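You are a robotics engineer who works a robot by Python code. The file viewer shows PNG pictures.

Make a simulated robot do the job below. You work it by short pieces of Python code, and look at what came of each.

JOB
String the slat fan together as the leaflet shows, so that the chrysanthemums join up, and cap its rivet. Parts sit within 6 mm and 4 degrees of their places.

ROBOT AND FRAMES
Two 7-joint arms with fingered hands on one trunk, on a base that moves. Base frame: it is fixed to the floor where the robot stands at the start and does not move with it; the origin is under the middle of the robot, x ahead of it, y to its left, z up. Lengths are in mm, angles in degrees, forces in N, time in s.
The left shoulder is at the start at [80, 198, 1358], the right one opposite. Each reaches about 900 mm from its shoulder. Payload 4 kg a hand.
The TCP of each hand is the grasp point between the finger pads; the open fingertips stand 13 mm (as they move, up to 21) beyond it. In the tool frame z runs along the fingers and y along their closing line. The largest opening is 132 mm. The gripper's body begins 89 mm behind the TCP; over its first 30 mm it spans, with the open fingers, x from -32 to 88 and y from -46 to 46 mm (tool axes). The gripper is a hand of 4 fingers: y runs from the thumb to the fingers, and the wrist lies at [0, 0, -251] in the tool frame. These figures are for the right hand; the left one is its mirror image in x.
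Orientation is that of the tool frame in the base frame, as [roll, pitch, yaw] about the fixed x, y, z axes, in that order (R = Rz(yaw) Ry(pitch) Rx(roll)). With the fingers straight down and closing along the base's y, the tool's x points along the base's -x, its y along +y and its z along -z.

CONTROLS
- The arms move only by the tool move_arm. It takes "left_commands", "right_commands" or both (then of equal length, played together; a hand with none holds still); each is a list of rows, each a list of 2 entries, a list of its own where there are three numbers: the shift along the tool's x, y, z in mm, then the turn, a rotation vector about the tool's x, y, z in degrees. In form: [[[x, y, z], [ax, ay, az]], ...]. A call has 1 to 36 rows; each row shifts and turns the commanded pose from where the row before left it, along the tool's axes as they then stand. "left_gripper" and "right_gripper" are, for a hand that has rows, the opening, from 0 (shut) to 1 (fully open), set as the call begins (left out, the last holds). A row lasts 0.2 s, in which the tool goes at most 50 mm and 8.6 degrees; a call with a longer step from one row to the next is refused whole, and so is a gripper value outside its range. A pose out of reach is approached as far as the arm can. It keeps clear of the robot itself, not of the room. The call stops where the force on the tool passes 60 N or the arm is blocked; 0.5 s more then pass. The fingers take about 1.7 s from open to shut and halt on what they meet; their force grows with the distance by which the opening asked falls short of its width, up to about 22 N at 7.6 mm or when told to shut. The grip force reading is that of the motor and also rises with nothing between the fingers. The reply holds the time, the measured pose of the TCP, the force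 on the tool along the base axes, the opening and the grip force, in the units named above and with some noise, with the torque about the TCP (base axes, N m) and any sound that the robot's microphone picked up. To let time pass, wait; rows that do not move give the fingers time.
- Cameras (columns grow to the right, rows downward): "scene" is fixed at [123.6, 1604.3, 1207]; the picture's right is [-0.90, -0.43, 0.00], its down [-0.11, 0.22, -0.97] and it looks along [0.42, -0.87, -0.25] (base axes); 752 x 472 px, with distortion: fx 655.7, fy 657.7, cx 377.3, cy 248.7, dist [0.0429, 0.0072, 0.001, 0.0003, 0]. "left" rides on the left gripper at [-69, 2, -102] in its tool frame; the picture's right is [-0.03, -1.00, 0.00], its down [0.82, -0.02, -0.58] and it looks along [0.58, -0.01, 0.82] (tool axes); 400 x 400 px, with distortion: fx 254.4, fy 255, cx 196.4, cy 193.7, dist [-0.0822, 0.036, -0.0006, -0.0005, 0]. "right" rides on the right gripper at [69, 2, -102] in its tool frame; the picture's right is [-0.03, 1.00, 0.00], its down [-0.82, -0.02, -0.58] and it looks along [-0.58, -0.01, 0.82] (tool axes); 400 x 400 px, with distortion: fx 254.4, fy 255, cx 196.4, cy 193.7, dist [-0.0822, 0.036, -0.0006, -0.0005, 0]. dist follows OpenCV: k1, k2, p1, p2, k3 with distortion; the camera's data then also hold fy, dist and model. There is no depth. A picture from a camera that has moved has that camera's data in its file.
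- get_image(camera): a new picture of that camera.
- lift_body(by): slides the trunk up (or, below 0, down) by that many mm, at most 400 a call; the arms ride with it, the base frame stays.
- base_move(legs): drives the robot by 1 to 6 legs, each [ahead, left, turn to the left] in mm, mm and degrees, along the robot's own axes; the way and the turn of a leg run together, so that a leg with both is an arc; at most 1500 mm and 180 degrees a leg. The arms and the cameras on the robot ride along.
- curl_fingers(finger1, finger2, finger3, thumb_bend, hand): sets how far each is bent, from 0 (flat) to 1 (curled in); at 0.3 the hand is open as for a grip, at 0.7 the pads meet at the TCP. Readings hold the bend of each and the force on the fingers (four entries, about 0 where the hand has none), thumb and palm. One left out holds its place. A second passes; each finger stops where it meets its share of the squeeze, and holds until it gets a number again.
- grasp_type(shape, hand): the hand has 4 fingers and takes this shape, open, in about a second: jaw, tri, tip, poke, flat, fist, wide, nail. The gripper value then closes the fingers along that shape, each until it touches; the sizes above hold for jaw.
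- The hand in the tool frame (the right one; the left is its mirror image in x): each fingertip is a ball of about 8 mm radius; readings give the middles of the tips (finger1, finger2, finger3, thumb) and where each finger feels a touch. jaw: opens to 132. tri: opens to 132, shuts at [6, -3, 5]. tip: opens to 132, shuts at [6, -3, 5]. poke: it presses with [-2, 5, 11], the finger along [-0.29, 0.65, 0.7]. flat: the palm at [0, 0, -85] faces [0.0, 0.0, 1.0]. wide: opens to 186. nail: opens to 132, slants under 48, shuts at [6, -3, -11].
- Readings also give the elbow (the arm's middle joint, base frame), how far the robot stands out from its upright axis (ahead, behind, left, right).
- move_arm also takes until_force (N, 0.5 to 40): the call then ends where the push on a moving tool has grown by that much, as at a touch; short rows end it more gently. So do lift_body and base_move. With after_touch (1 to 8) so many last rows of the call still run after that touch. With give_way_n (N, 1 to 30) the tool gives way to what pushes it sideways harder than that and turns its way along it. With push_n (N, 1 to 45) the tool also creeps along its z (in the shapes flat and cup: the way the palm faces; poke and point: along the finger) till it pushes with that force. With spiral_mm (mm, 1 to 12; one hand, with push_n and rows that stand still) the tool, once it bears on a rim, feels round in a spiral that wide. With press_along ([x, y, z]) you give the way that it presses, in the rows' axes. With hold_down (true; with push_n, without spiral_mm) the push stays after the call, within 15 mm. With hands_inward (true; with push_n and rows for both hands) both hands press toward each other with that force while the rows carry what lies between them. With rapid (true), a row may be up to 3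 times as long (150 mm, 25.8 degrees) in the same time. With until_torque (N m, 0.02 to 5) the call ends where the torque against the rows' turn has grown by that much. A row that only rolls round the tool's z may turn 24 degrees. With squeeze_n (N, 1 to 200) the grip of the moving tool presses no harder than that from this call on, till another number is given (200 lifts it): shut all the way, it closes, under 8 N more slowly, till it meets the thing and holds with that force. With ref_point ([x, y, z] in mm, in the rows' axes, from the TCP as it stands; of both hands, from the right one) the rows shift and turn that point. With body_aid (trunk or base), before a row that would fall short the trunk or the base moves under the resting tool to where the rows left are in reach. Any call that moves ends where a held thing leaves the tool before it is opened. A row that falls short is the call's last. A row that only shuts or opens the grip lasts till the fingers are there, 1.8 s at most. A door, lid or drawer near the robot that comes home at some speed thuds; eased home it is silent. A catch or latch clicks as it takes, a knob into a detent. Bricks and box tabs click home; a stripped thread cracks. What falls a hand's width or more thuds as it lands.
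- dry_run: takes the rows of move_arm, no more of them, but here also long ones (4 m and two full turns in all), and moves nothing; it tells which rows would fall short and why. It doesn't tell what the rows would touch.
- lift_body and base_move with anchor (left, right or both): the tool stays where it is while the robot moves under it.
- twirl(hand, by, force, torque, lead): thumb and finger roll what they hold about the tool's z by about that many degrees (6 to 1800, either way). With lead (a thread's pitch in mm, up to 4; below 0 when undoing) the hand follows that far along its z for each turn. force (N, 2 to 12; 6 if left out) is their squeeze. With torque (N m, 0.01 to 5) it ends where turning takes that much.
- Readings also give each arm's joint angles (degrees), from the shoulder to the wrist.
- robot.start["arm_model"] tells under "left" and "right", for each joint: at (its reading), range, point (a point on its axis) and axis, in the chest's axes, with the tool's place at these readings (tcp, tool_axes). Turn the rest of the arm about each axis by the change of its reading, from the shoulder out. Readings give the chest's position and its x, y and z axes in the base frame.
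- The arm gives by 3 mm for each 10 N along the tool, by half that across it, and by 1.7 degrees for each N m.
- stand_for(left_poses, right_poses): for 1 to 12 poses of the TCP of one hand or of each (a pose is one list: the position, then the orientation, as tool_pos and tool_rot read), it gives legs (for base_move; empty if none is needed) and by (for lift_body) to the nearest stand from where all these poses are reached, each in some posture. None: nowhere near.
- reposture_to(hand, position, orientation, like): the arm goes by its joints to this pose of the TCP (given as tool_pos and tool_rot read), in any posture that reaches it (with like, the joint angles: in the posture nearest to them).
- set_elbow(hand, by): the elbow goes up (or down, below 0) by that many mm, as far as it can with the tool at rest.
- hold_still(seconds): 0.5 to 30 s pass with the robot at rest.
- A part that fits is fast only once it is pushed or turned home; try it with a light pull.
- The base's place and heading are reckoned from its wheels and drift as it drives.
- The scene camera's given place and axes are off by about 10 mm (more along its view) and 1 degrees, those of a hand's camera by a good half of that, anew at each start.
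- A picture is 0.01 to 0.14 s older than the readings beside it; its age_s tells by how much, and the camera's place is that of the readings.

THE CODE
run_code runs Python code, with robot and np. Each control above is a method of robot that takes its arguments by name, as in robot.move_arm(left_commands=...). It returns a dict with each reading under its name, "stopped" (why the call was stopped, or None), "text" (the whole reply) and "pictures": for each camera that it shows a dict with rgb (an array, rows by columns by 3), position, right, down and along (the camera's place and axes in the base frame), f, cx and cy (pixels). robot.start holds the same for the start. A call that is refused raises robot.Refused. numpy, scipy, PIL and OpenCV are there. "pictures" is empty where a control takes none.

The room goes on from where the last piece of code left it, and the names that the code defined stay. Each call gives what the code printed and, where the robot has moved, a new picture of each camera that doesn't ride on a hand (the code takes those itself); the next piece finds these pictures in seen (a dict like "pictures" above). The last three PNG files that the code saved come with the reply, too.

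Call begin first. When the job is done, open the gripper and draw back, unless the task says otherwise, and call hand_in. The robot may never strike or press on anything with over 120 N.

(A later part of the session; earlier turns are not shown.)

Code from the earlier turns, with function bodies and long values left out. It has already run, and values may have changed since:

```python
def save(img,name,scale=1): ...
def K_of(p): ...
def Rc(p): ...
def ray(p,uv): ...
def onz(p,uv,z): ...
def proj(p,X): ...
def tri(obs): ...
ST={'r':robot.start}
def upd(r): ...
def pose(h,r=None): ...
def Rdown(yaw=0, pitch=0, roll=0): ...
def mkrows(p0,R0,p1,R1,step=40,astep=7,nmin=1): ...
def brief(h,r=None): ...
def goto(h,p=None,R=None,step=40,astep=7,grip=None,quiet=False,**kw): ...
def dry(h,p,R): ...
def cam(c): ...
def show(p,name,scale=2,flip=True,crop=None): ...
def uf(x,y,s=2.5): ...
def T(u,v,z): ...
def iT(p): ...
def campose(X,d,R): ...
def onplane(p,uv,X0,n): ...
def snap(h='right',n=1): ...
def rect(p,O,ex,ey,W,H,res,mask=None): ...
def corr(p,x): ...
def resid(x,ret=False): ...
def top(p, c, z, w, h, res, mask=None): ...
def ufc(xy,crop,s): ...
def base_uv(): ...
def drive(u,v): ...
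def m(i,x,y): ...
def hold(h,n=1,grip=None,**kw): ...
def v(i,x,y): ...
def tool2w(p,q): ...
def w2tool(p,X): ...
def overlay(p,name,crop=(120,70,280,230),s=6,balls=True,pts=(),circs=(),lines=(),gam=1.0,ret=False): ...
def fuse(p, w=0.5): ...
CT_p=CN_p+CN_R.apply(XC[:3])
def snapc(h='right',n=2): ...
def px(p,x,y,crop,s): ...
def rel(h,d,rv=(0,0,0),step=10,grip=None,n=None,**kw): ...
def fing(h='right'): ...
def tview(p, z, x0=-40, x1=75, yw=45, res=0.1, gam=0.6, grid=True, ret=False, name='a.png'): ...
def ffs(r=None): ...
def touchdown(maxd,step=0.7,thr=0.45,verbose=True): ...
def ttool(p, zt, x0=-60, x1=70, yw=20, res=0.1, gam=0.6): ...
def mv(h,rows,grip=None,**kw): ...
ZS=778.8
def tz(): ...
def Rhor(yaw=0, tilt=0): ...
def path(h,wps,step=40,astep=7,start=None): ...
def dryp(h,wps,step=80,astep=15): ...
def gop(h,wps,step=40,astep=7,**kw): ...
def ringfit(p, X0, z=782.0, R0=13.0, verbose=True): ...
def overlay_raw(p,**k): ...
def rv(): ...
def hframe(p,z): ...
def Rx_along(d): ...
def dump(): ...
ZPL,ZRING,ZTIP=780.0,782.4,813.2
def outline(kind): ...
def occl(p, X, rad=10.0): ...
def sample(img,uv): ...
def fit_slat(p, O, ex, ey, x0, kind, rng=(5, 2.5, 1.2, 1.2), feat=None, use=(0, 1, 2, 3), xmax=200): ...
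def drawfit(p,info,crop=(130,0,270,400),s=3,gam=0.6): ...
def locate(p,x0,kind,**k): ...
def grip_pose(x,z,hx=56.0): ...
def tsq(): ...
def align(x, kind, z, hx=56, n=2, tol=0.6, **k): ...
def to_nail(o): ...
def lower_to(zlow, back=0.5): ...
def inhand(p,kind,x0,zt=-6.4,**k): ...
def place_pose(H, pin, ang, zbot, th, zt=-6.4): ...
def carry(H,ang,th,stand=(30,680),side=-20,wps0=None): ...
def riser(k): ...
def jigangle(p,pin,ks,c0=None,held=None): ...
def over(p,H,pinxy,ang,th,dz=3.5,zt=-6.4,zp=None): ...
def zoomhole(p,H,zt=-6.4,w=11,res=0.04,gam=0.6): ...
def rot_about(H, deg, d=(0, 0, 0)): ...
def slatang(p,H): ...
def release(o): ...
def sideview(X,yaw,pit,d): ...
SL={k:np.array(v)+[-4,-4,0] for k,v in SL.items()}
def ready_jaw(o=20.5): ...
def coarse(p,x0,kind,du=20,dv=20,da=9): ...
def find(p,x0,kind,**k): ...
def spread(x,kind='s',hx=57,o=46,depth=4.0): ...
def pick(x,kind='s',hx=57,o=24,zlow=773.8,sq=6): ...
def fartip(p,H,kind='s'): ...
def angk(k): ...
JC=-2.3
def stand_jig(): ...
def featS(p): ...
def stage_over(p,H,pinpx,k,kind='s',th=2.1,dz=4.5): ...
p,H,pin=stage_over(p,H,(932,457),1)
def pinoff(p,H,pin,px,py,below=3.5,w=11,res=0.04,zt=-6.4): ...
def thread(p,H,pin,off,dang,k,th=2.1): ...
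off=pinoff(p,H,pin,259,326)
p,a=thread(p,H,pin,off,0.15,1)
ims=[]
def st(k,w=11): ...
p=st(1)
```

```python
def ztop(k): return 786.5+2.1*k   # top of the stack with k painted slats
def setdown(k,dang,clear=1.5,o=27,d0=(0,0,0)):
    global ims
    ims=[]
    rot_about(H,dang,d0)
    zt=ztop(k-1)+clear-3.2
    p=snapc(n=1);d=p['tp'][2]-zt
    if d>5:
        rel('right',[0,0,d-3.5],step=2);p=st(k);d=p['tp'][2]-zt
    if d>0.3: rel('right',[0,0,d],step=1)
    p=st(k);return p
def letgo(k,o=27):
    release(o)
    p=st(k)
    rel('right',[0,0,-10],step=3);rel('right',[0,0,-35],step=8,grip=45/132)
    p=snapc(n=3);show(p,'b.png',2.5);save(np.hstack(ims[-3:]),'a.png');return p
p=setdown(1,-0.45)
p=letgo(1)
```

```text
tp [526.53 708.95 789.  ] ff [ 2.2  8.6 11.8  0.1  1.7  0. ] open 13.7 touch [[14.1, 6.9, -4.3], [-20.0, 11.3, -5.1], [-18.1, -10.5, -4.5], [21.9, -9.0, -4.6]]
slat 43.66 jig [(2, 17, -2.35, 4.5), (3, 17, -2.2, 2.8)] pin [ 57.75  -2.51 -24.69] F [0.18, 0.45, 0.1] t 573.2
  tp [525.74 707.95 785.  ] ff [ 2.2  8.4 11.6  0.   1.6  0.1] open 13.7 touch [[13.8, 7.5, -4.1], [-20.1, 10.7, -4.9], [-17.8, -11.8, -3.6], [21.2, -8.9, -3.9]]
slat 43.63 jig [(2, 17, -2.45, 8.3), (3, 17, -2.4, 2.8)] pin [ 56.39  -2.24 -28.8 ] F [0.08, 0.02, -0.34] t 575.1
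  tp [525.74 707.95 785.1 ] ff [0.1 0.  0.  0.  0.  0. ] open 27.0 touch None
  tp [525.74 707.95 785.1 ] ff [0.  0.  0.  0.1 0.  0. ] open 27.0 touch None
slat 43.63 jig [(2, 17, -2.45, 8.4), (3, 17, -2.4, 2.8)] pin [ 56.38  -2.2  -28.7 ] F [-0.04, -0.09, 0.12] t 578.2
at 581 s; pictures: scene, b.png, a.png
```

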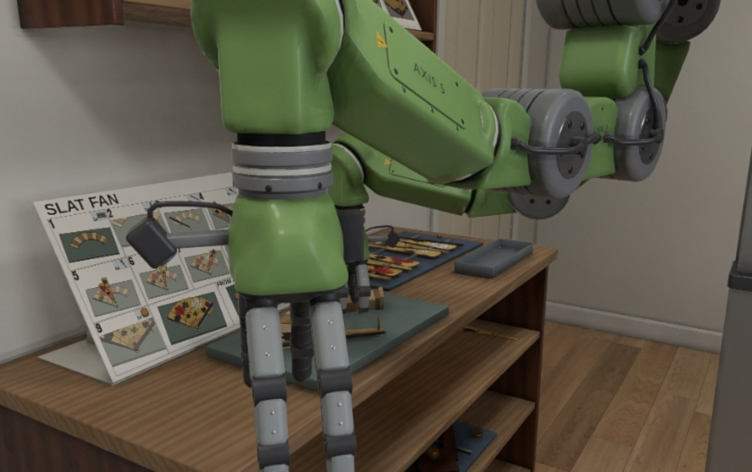

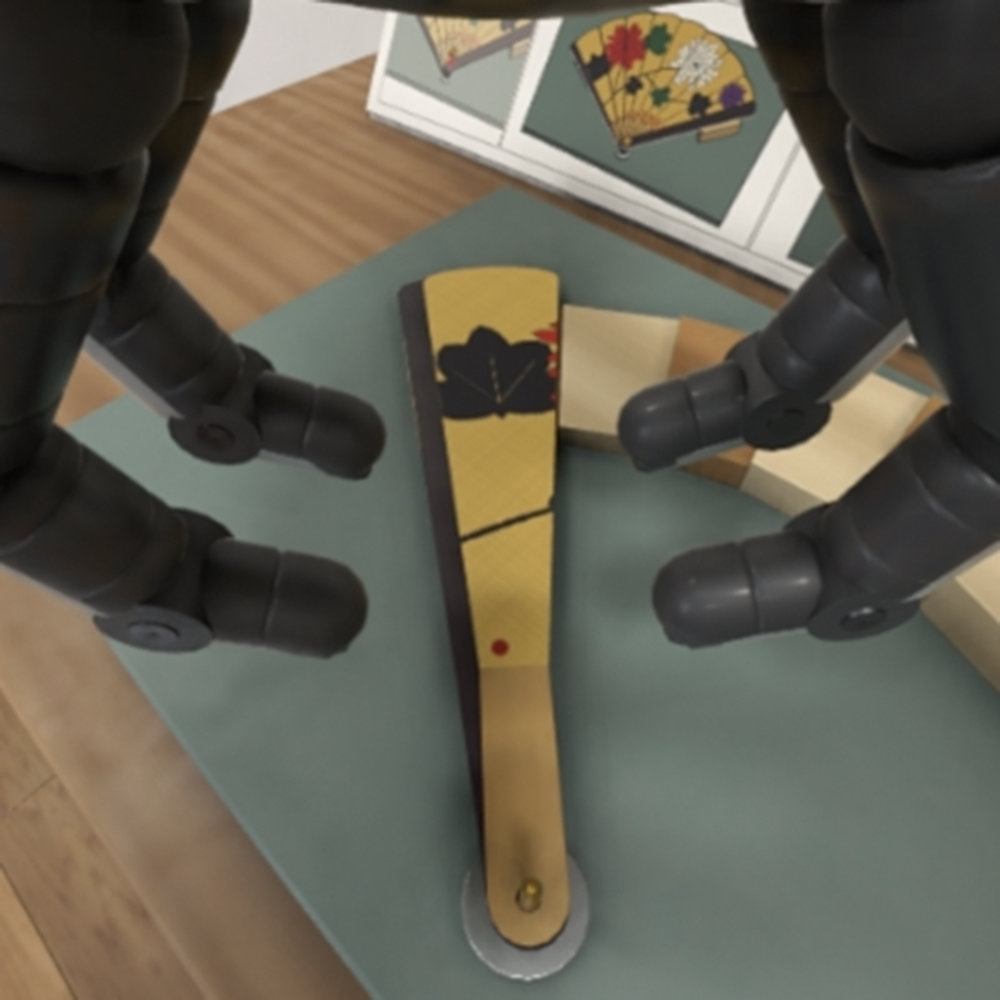

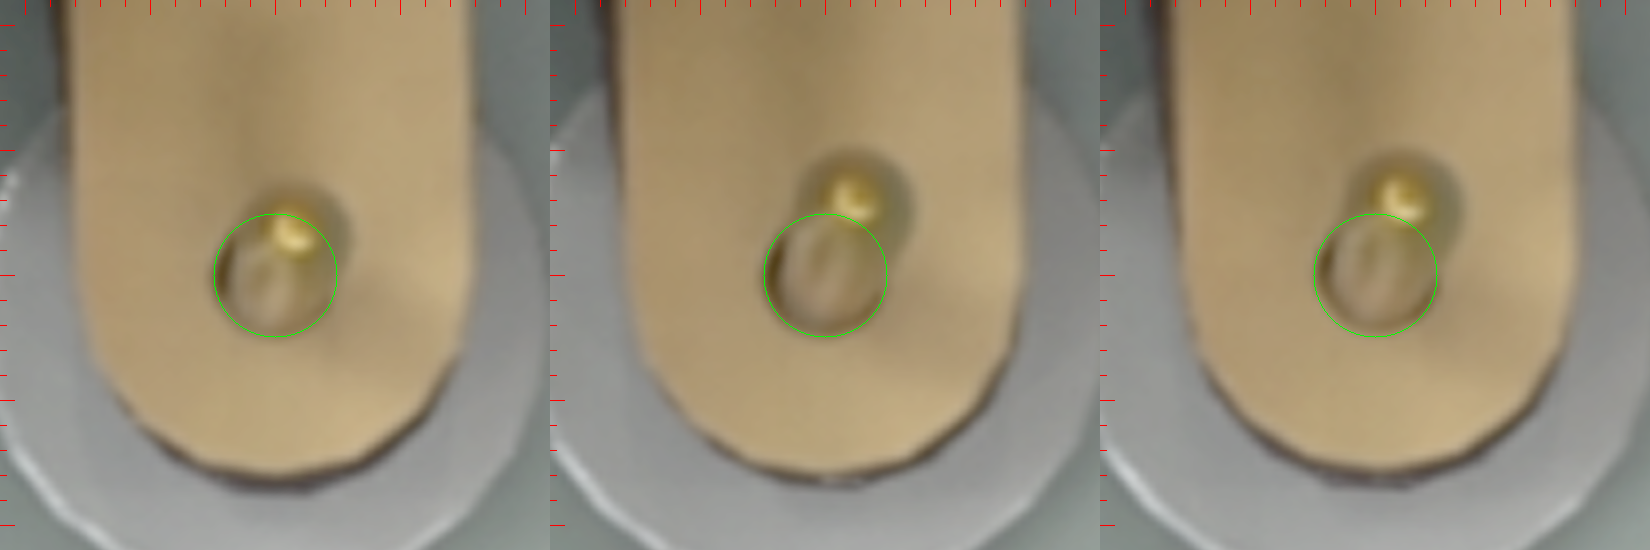

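```python
PT=pin.copy();JC=-2.3
MATU={k:v for k,v in {5:647,2:858,8:646.4,3:856.8,1:645.2,7:855.5,4:643.3,6:853.8}.items()}
def drift_u(): return iT(PT)[0]-486.7
def trunk(z):
    d=z-ST['r']['chest position'][2]
    if abs(d)>15: r=upd(robot.lift_body(by=float(d),anchor='right'))
    print('chest',ST['r']['chest position'][2],'left z',pose('left')[0][2])
def approach(x,kind='s',hx=57,jaw=True,lat=90):
    rev=abs(x[2])>90
    goto('right',T(iT(PT)[0]+50,base_uv()[1]-100,880),Rdown(-7+(60 if rev else 0),0),quiet=True)
    trunk(1210 if rev else 1260)
    drive((122 if rev else 95)+drift_u(),x[1]+198-(lat if rev else 0))
    if jaw: ready_jaw()
    pos,R=grip_pose(x,815,hx)
    wps=([(T(iT(pos)[0]-90,iT(pos)[1],875),Rdown(-7+120))] if rev else [])+[(pos+[0,0,50],R),(pos,R)]
    t=dryp('right',wps+[(pos-[0,0,45]+T(10,0,0),R)])
    if not t.startswith('every'): print(t);return None,None
    gop('right',wps,step=30,astep=8)
    p=snapc(n=2);x2,info=find(p,x,kind);print(ST['r']['right_joint angles'])
    save(drawfit(p,info,crop=(40,0,360,400)),'a.png')
    return x2,p
x2,p=approach(SL[2])
```

```text
chest 1294.2 left z 955.8
base [124.94 426.61   0.3 ] None
right hand would fall short: row 10 (row 10: the arm is stretched; short by 22.0 mm and 0.0 degrees; the last pose is in reach with the trunk moved by -50.0 mm; with body_aid the robot looks for a place from which the rows are in reach)
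at 593 s; pictures: scene
```

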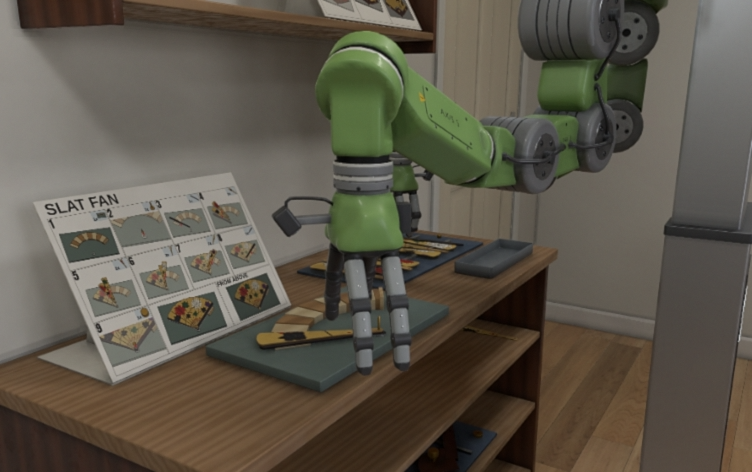

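```python
def approach(x,kind='s',hx=57,jaw=True,lat=80,driveit=True):
    rev=abs(x[2])>90
    if driveit:
        goto('right',T(base_uv()[0]+530,base_uv()[1]-80,870),Rdown(-7+(60 if rev else 0),0),quiet=True)
        drive((122 if rev else 95)+drift_u(),x[1]+198-(lat if rev else 0))
        if jaw: ready_jaw()
    pos,R=grip_pose(x,815,hx)
    mid=(T(iT(pos)[0]-50,iT(pos)[1],850),Rdown(-7+120)) if rev else (pos+[0,0,40],R)
    t=dryp('right',[mid])
    if not t.startswith('every'): print(t);return None,None
    gop('right',[mid],step=30,astep=8)
    trunk(1200 if rev else 1260)
    wps=[(pos+[0,0,20],R),(pos,R)]
    t=dryp('right',wps+[(pos-[0,0,45]+T(8,0,0),R)])
    if not t.startswith('every'): print(t);return None,None
    gop('right',wps,step=30,astep=8)
    p=snapc(n=2);x2,info=find(p,x,kind);print(ST['r']['right_joint angles'],ST['r']['chest position'])
    save(drawfit(p,info,crop=(40,0,360,400)),'a.png')
    return x2,p
x2,p=approach(SL[2],driveit=False)
```

```text
chest 1232.6 left z 878.4
coarse [851.72 310.07 178.55]
fit [850.68 309.64 178.56] n 112 39 rms 0.05 dw [0.04 0.25 0.19]
[-7.5, 44.4, 20.6, 31.0, 140.4, 118.0, -121.2] [177.3, 410.7, 1232.6]
at 601 s; pictures: scene, a.png
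```

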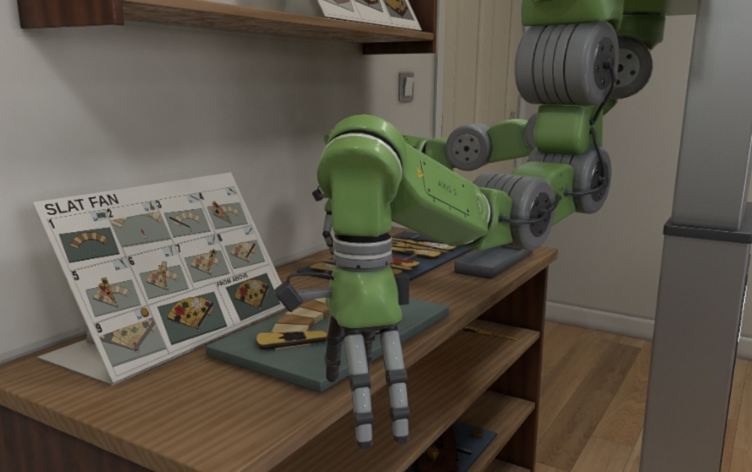

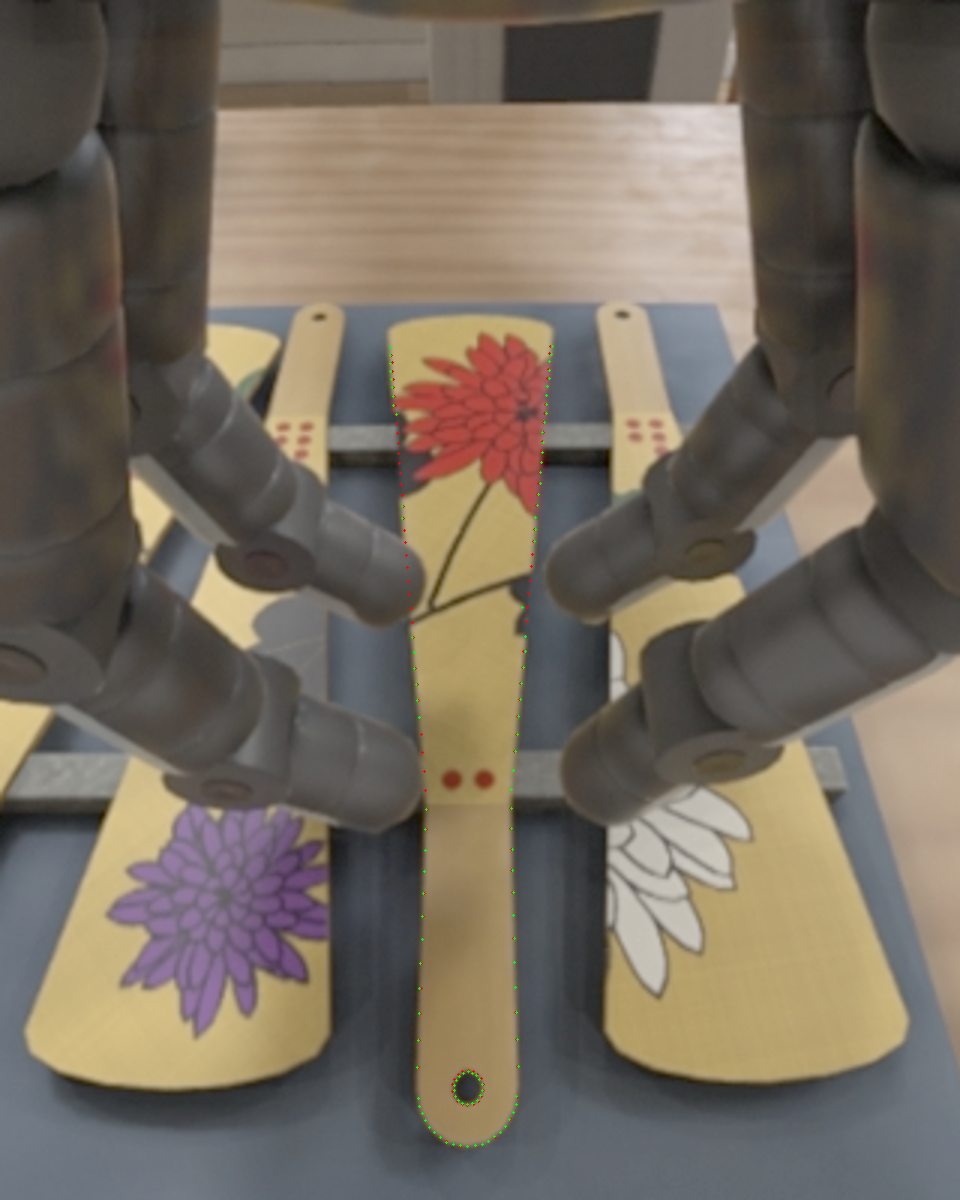

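```python
def fixleft():
    pl,Rl=pose('left');zt=ST['r']['chest position'][2]-290
    if abs(pl[2]-zt)>50:
        q=np.r_[pl[:2],zt]
        if dry('left',q,Rl).startswith('every'): goto('left',q,Rl,quiet=True)
    print('left z',pose('left')[0][2])
fixleft()
SL[2]=x2
SL[2],p=spread(SL[2])
a=tview(p,ZS,x0=-160,x1=72,yw=90,res=0.25,gam=0.8,ret=True);save(a,'b.png')
H,p,info=pick(SL[2]);print(fartip(p,H))
save(drawfit(p,info,crop=(60,0,340,400),s=2),'a.png')
```

```text
left z 942.4
fit [850.68 309.71 178.55] n 113 39 rms 0.05 dw [0.05 0.23 0.18]
  corr [ 1.28  4.1  18.74] [-0.18 -0.02  0.86]
fit [850.71 308.82 178.49] n 117 39 rms 0.05 dw [0.05 0.17 0.17]
  corr [ 1.14  0.54 -0.16] [ 0.02  0.14 -0.15]
fit [851.6  309.68 178.48] n 116 39 rms 0.06 dw [-0.03  0.21  0.21]
  corr [ 0.83 -0.12 -0.98] [-0.02  0.15 -0.15]
  tp [795.04 310.91 790.4 ] ff [0.1 0.  0.  0.  0.  0. ] open 20.5 touch None
  tp [795.14 310.92 790.5 ] ff [0.1 0.  0.  0.  0.1 0. ] open 45.5 touch None
fit [850.52 309.59 178.55] n 127 39 rms 0.06 dw [0.03 0.22 0.19]
fit [850.44 309.6  178.55] n 121 39 rms 0.05 dw [0.03 0.21 0.19]
  corr [-1.    0.37 29.28] [ 0.18 -0.22  0.17]
fit [850.37 309.63 178.48] n 123 39 rms 0.04 dw [0.03 0.18 0.17]
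  corr [ 0.41 -0.46 -0.45] [-0.1   0.27  0.17]
  lowered to 773.8 hit True
  tp [793.92 309.36 771.2 ] ff [1.3 0.5 0.  0.  0.1 0. ] open 24.0 touch [[17.9, 32.7, -7.8], [-17.9, 33.2, -7.3], None, None]
  backed to 774.8
  tp [794.34 309.21 770.8 ] ff [0.1 0.1 0.  0.  0.  0.1] open 23.9 touch None
  z 771.104903148641
fit [851.39 308.75 178.51] n 122 39 rms 0.05 dw [-0.02  0.18  0.19]
  slat in tool [57.61 -0.93 -7.9 ]
  tp [794.5  309.53 772.1 ] ff [3.4 5.5 6.1 0.  3.3 0. ] open 14.1 touch [[18.4, 7.1, -5.1], [-18.8, 11.0, -5.0], [-18.9, -12.0, -5.7], [21.7, -8.7, -4.8]]
t 629.9
  tp [793.62 310.94 783.7 ] ff [3.1 5.7 6.3 0.  2.9 0.1] open 13.8 touch [[18.3, 6.5, -3.0], [-19.1, 11.0, -4.9], [-19.1, -12.6, -5.2], [20.5, -8.3, -4.0]]
in hand [ 57.15  -1.89 179.14] n 104 39 rms 0.08 dw [-0.01  0.14  0.18]
0.8
at 631 s; pictures: scene, b.png, a.png
```

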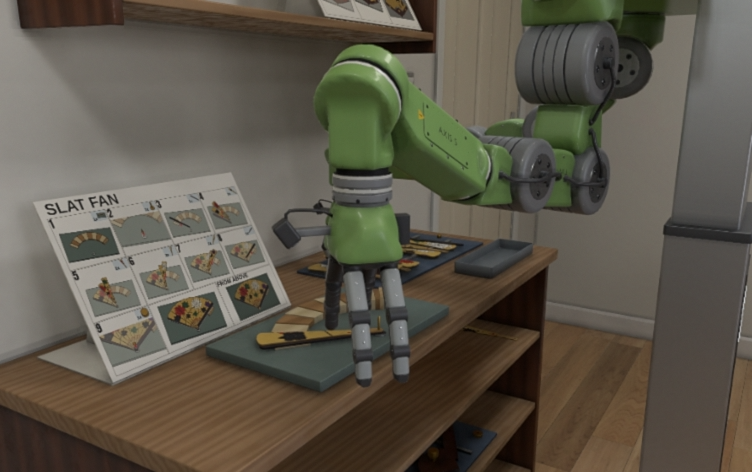

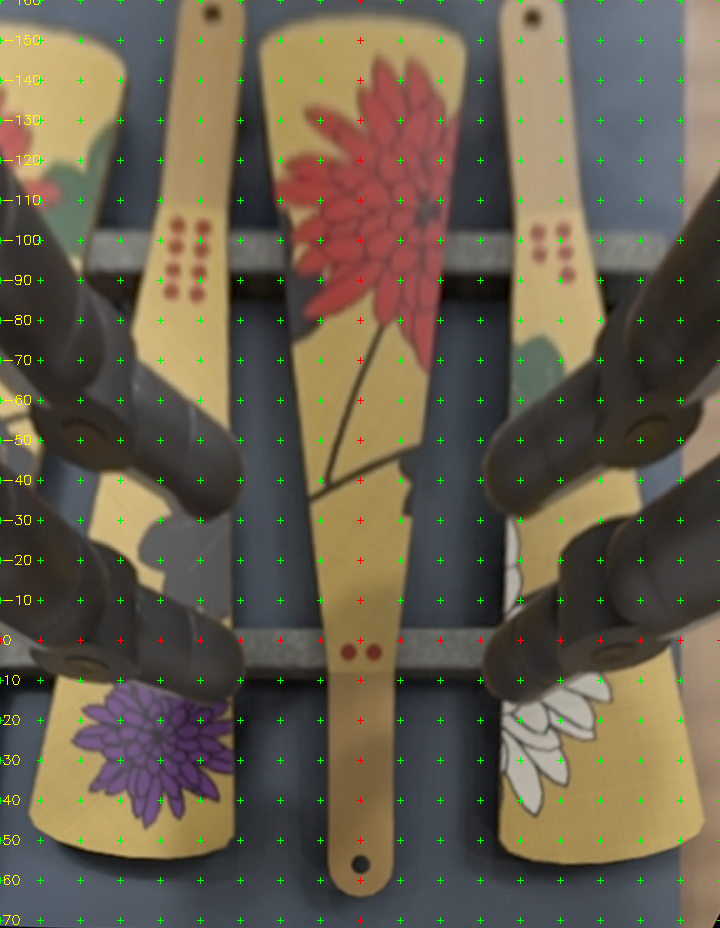

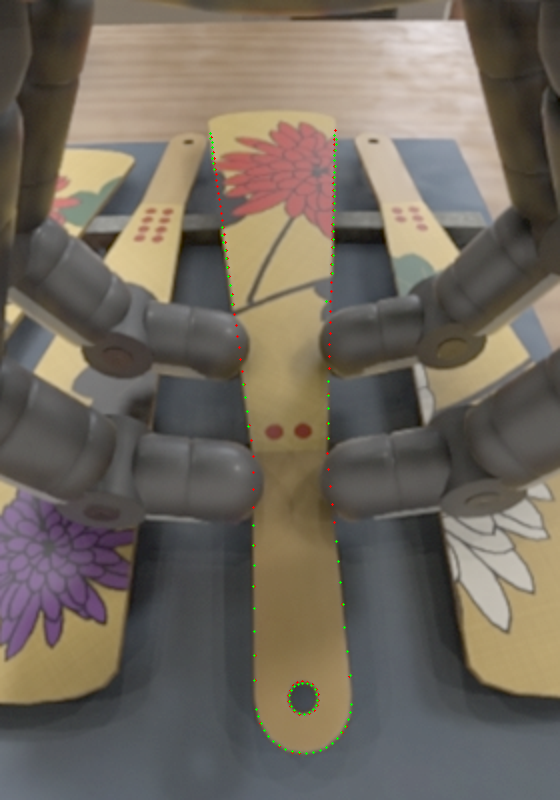

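```python
def go_jig(H,k,th=2.1):
    p0,R0=pose('right');q=iT(p0);rev=R0.apply([1,0,0])[0]>0
    ang=JC+(angk(k) if k<9 else -53)+0.25
    w=[(T(q[0]-70,q[1],848),Rdown(-7+115)),(T(q[0]-120,q[1]+20,848),Rdown(-7+60))] if rev else None
    p=carry(H,ang,th,stand=stand_jig(),wps0=w)
    if p is not None:
        show(p,'b.png',2);tview(p,ZTIP,x0=20,x1=75,yw=45,res=0.075)
    return p
p=go_jig(H,2)
```

```text
tp [630.39 453.81 846.8 ] ff [2.4 8.3 7.7 0.  2.1 0.1] open 13.6 touch [[17.3, 7.2, -4.5], [-18.9, 11.0, -4.1], [-19.5, -11.1, -5.2], [21.9, -9.3, -4.1]]
base [ 26.88 673.8   -0.3 ] None
  tp [524.58 714.15 818.  ] ff [2.  8.2 8.2 0.1 1.4 0.1] open 13.8 touch [[15.6, 6.6, -4.2], [-19.5, 11.0, -5.1], [-18.0, -11.2, -4.9], [22.6, -9.2, -3.6]]
t 640.9
at 641 s; pictures: scene, b.png, a.png
```

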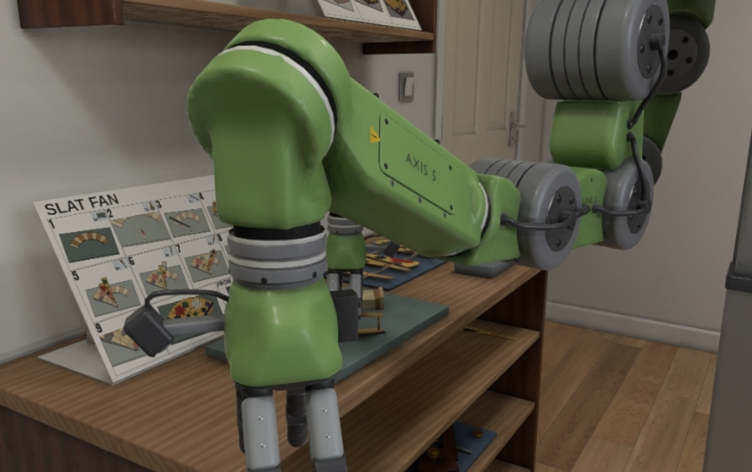

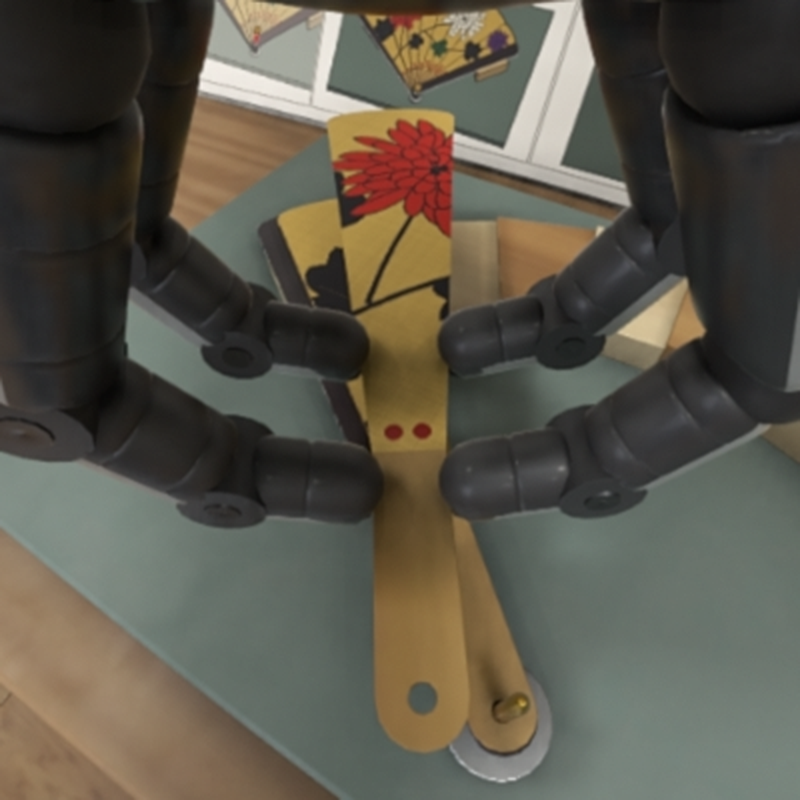

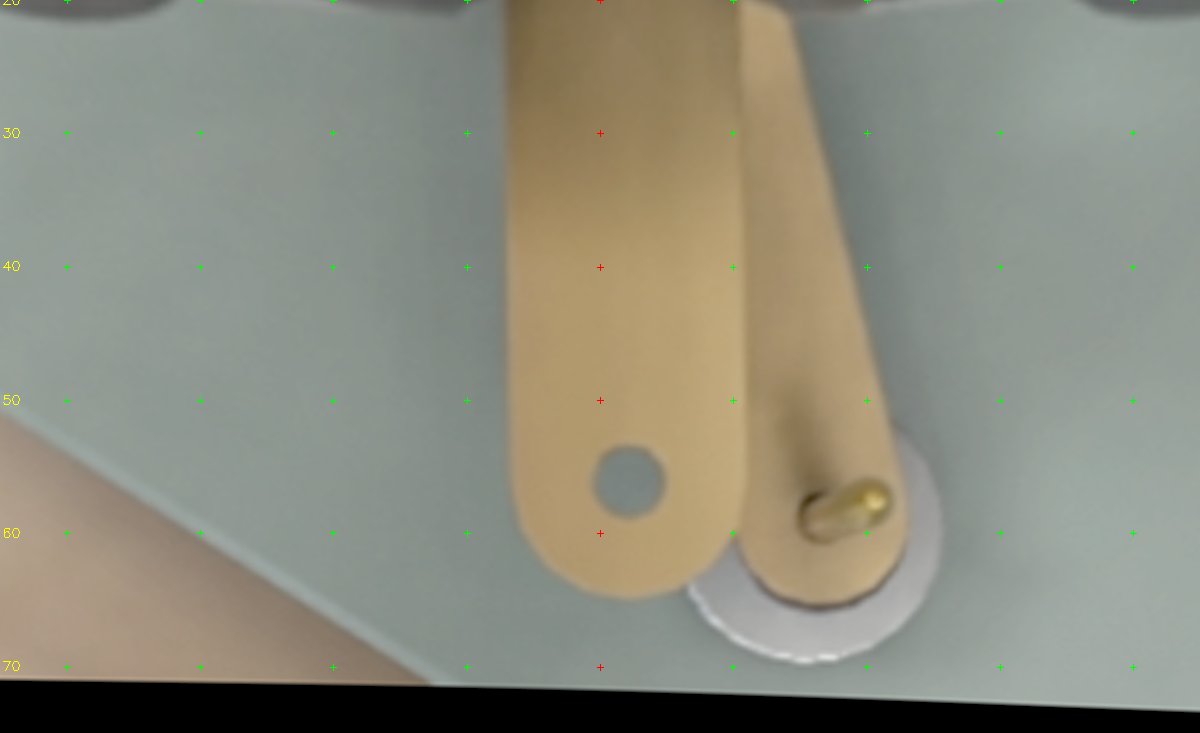

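```python
p,H,pin=stage_over(p,H,(874,499),2,dz=3.5)
```

```text
in hand [ 57.17  -1.85 178.96] n 93 37 rms 0.09 dw [-0.11  0.14  0.17]
move [  0.25 -18.87   5.69] [-0.05  0.09  0.17]
  tp [533.72 697.95 813.1 ] ff [2.5 8.1 8.5 0.  1.8 0. ] open 13.8 touch [[15.9, 7.4, -3.8], [-19.4, 10.4, -4.9], [-17.7, -10.4, -4.7], [22.0, -9.0, -4.5]]
slat 30.66 jig [(3, 17, np.float64(-2.55), np.float64(0.8)), (4, 8, np.float64(-2.9), np.float64(5.8))] pin in tool [56.8  -1.97  0.11] t 642.7
at 643 s; pictures: scene, a.png, b.png
```

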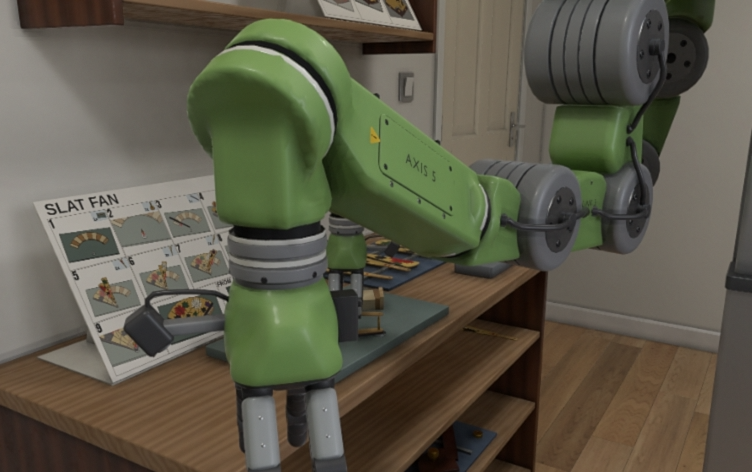

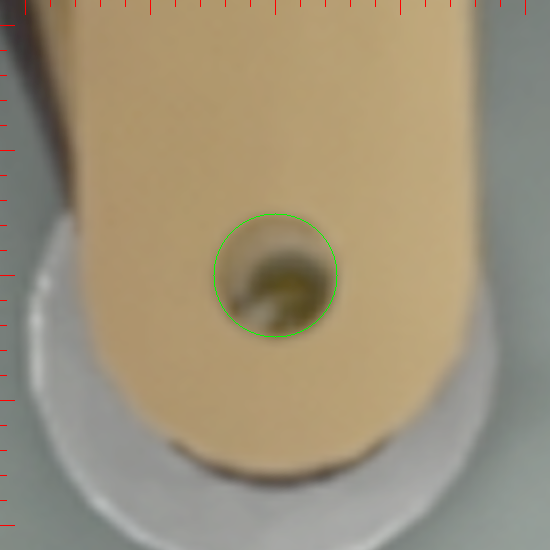

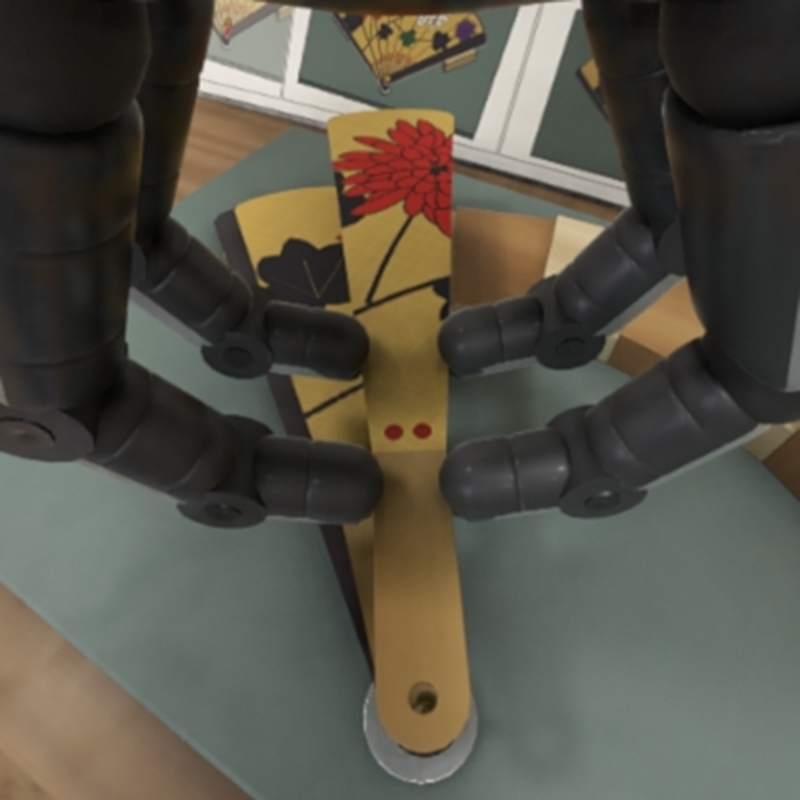

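```python
def thread(p,H,pin,px,py,dang,k):
    global ims
    off=pinoff(p,H,pin,px,py)
    rot_about(H,dang,(off[0]*0.85,off[1]*0.85,0))
    zt=w2tool(p,pin)[2];ims=[]
    rel('right',[0,0,zt+4.3+0.5],step=1.5);q=st(k)
    rel('right',[0,0,4.5],step=1.2);q=st(k)
    save(np.hstack(ims),'a.png');show(q,'b.png',2);return q
p=thread(p,H,pin,290,294,-0.5,2)
```

```text
pin offset [-0.19 -0.97]
  tp [533.93 697.07 807.9 ] ff [2.6 8.1 8.6 0.  1.9 0.1] open 13.8 touch [[15.9, 7.0, -3.8], [-19.4, 11.7, -4.6], [-18.4, -11.2, -5.6], [22.1, -9.1, -4.4]]
slat 30.06 jig [(3, 17, -3.35, 1.0), (4, 12, -2.9, 6.5)] pin [57.27 -0.59 -5.25] F [0.0, 0.1, -0.42] t 645.1
  tp [534.11 696.38 802.6 ] ff [2.6 8.1 8.5 0.  1.8 0.1] open 13.8 touch [[16.1, 6.9, -3.8], [-18.4, 10.8, -4.7], [-17.8, -10.6, -5.1], [22.2, -9.2, -4.5]]
slat 30.08 jig [(3, 17, -3.35, 1.2), (4, 15, -2.9, 6.7)] pin [ 56.71  -0.51 -10.3 ] F [0.2, 0.13, 0.11] t 646.6
at 647 s; pictures: scene, a.png, b.png
```

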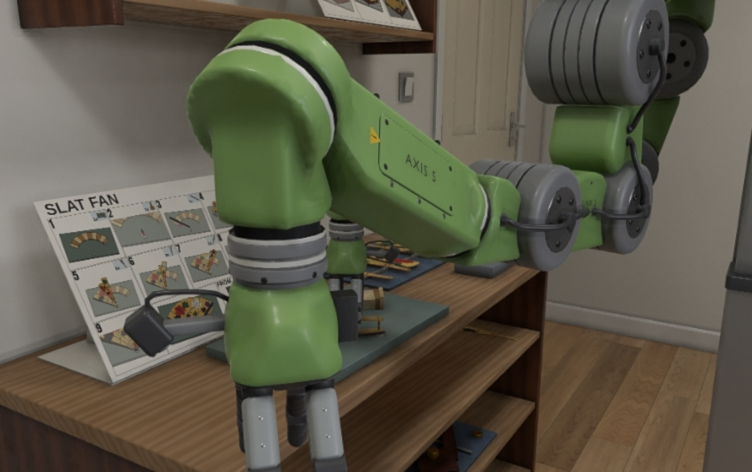

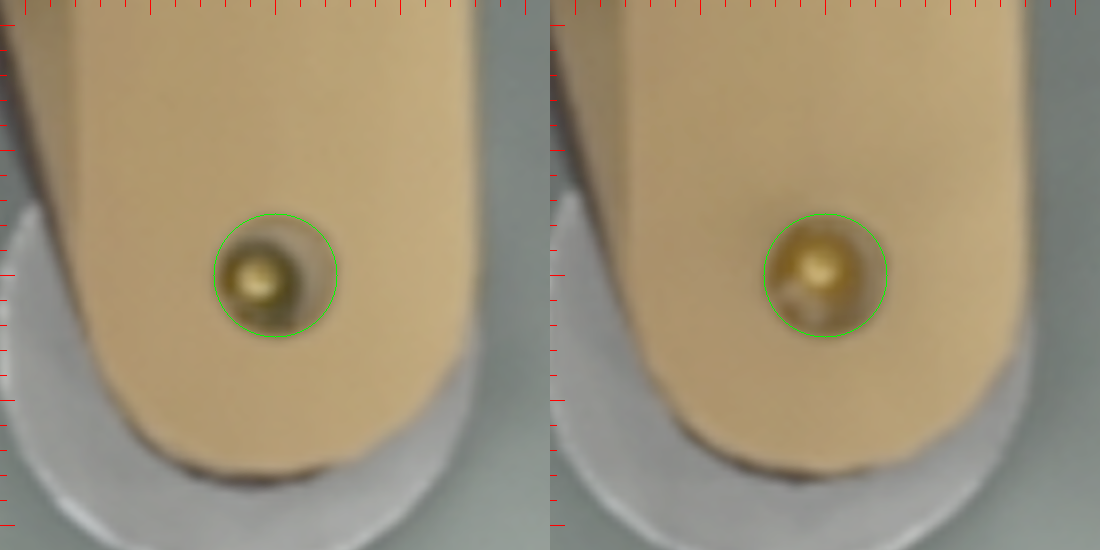

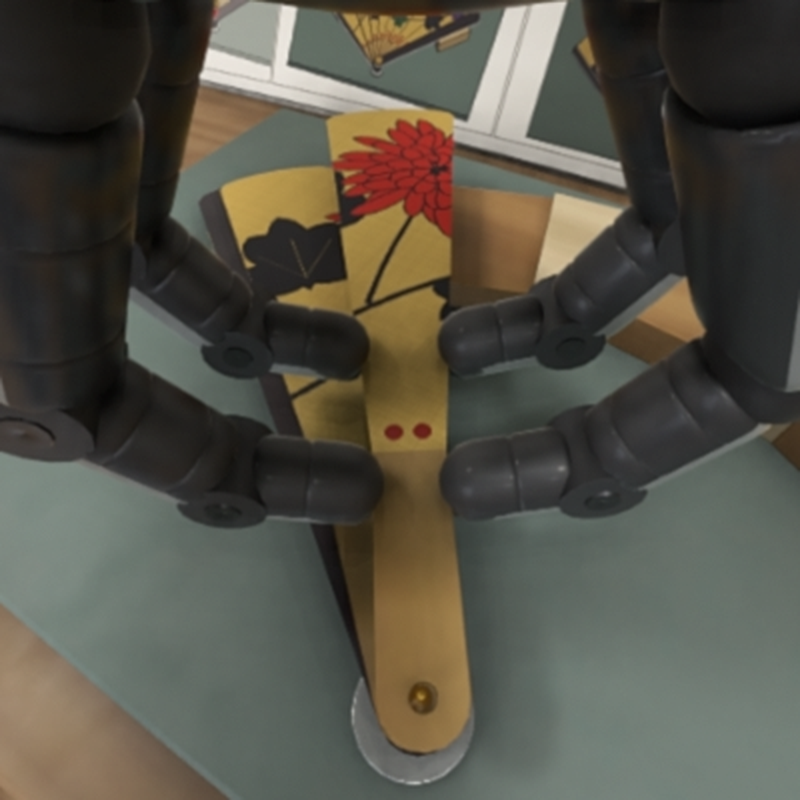

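```python
p=setdown(2,-0.1,d0=(0,0.6,0))
p=letgo(2)
```

```text
tp [534.1  697.29 789.1 ] ff [2.7 8.2 8.8 0.  1.9 0.1] open 13.8 touch [[16.2, 7.3, -4.1], [-18.9, 10.3, -4.9], [-18.3, -10.8, -5.0], [21.8, -8.5, -4.7]]
slat 30.09 jig [(3, 17, -1.5, 0.4), (4, 17, -2.9, 6.9)] pin [ 57.41  -1.03 -23.37] F [-0.01, 0.25, -0.53] t 650.0
  tp [534.66 696.85 787.6 ] ff [2.6 8.2 8.8 0.  1.8 0. ] open 13.8 touch [[16.5, 6.9, -4.0], [-19.0, 10.7, -4.5], [-18.5, -10.9, -4.2], [22.3, -8.5, -3.9]]
slat 30.13 jig [(3, 17, -1.35, 0.4), (4, 17, -2.7, 7.2)] pin [ 57.67  -1.27 -25.38] F [-0.08, -0.04, -0.36] t 651.4
  tp [534.66 696.85 787.6 ] ff [0.  0.  0.1 0.1 0.  0. ] open 26.3 touch None
  tp [534.66 696.85 787.6 ] ff [0. 0. 0. 0. 0. 0.] open 26.3 touch None
slat 30.13 jig [(3, 17, -1.55, 0.2), (4, 17, -2.7, 7.1)] pin [ 57.66  -1.24 -25.38] F [-0.16, 0.16, -0.29] t 654.4
at 658 s; pictures: scene, b.png, a.png
```

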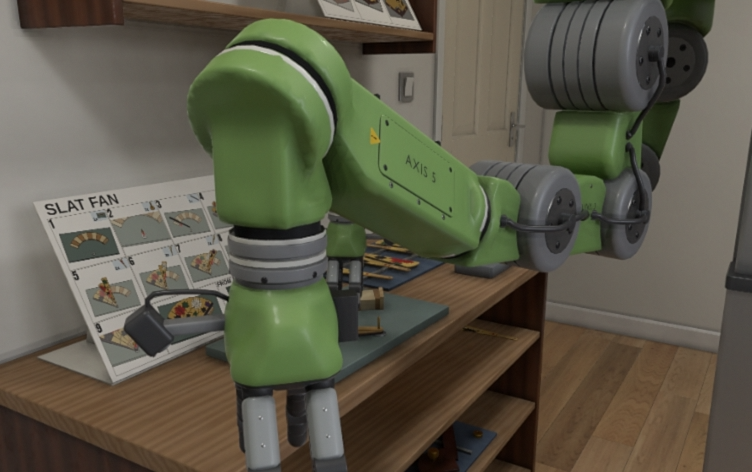

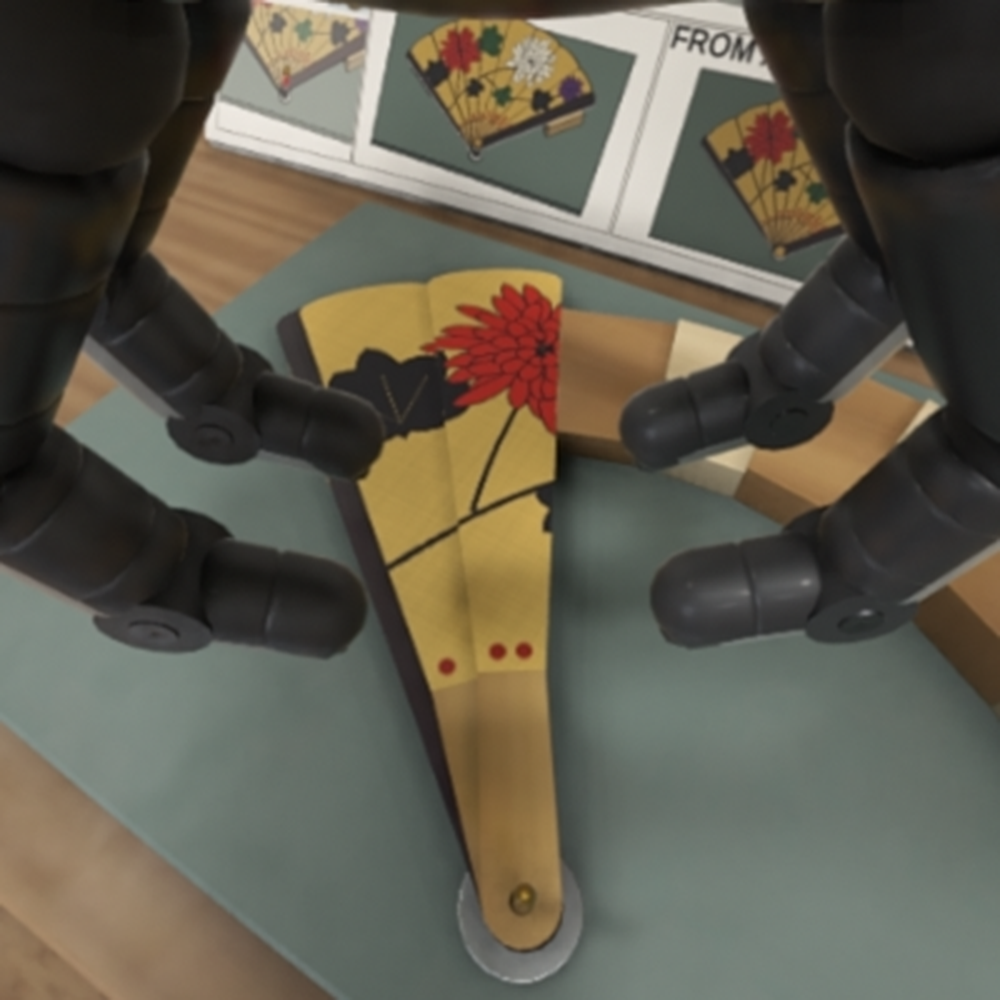

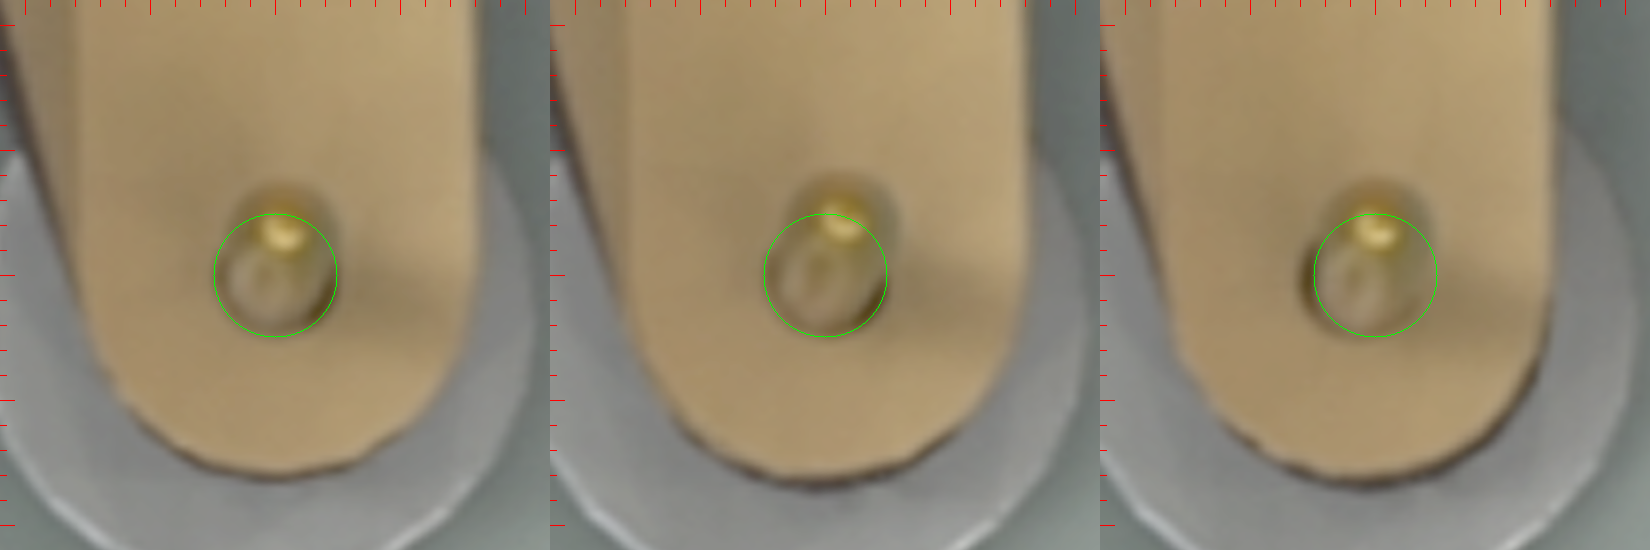

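```python
def check(k,name='a.png'):
    ang=JC+(angk(k) if k<9 else -53)
    c=pin+T(160*np.cos(np.radians(ang-8)),160*np.sin(np.radians(ang-8)),0);c[2]=ztop(k)
    hold('right',1,0.55)
    R=Rdown(-7+ang-7,-12);pp=campose(c,200,R)
    t=dry('right',pp,R)
    if not t.startswith('every'): print(t[:200]);return
    print('tcp',iT(pp))
    goto('right',pp,R,quiet=True);q=snapc(n=4)
    print('jig',jigangle(q,pin,range(k+1,11)))
    save(overlay(q,'x',crop=(120,120,280,270),s=7,balls=False,ret=True,gam=0.9),name);return q
q=check(2)
```

```text
tcp [579.1  705.71 840.87]
jig [(3, 17, np.float64(-1.65), np.float64(0.1)), (4, 17, np.float64(-2.75), np.float64(5.3)), (5, 7, np.float64(-2.55), np.float64(3.0))]
at 660 s; pictures: scene, a.png
```

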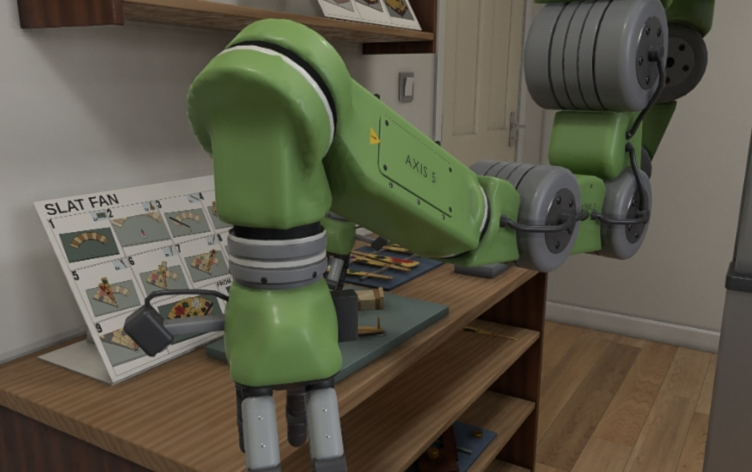

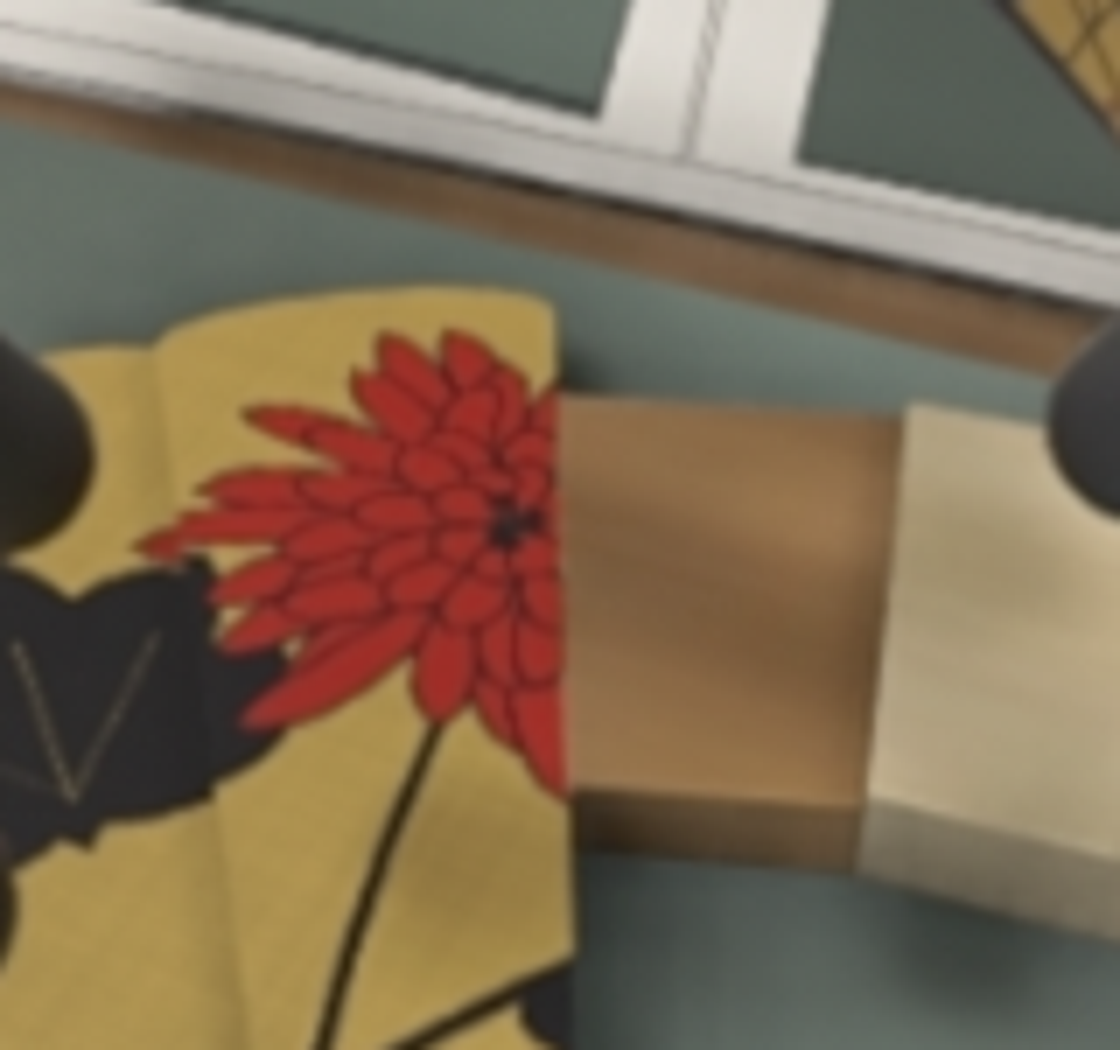

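```python
PT=pin.copy();JC=-2.75;print(iT(PT))
x2,p=approach(np.array([849,198,172.2]))
fixleft()
```

```text
[484.71 667.86 813.2 ]
base [124.22 321.74  -0.1 ] None
chest 1211.9 left z 888.5
coarse [850.  199.  172.2]
fit [848.67 199.12 171.53] n 119 39 rms 0.06 dw [0.07 0.24 0.16]
[-7.8, 43.6, 25.7, 29.1, 138.5, 121.3, -116.2] [163.4, 308.5, 1205.4]
left z 888.5
at 676 s; pictures: scene, a.png
```

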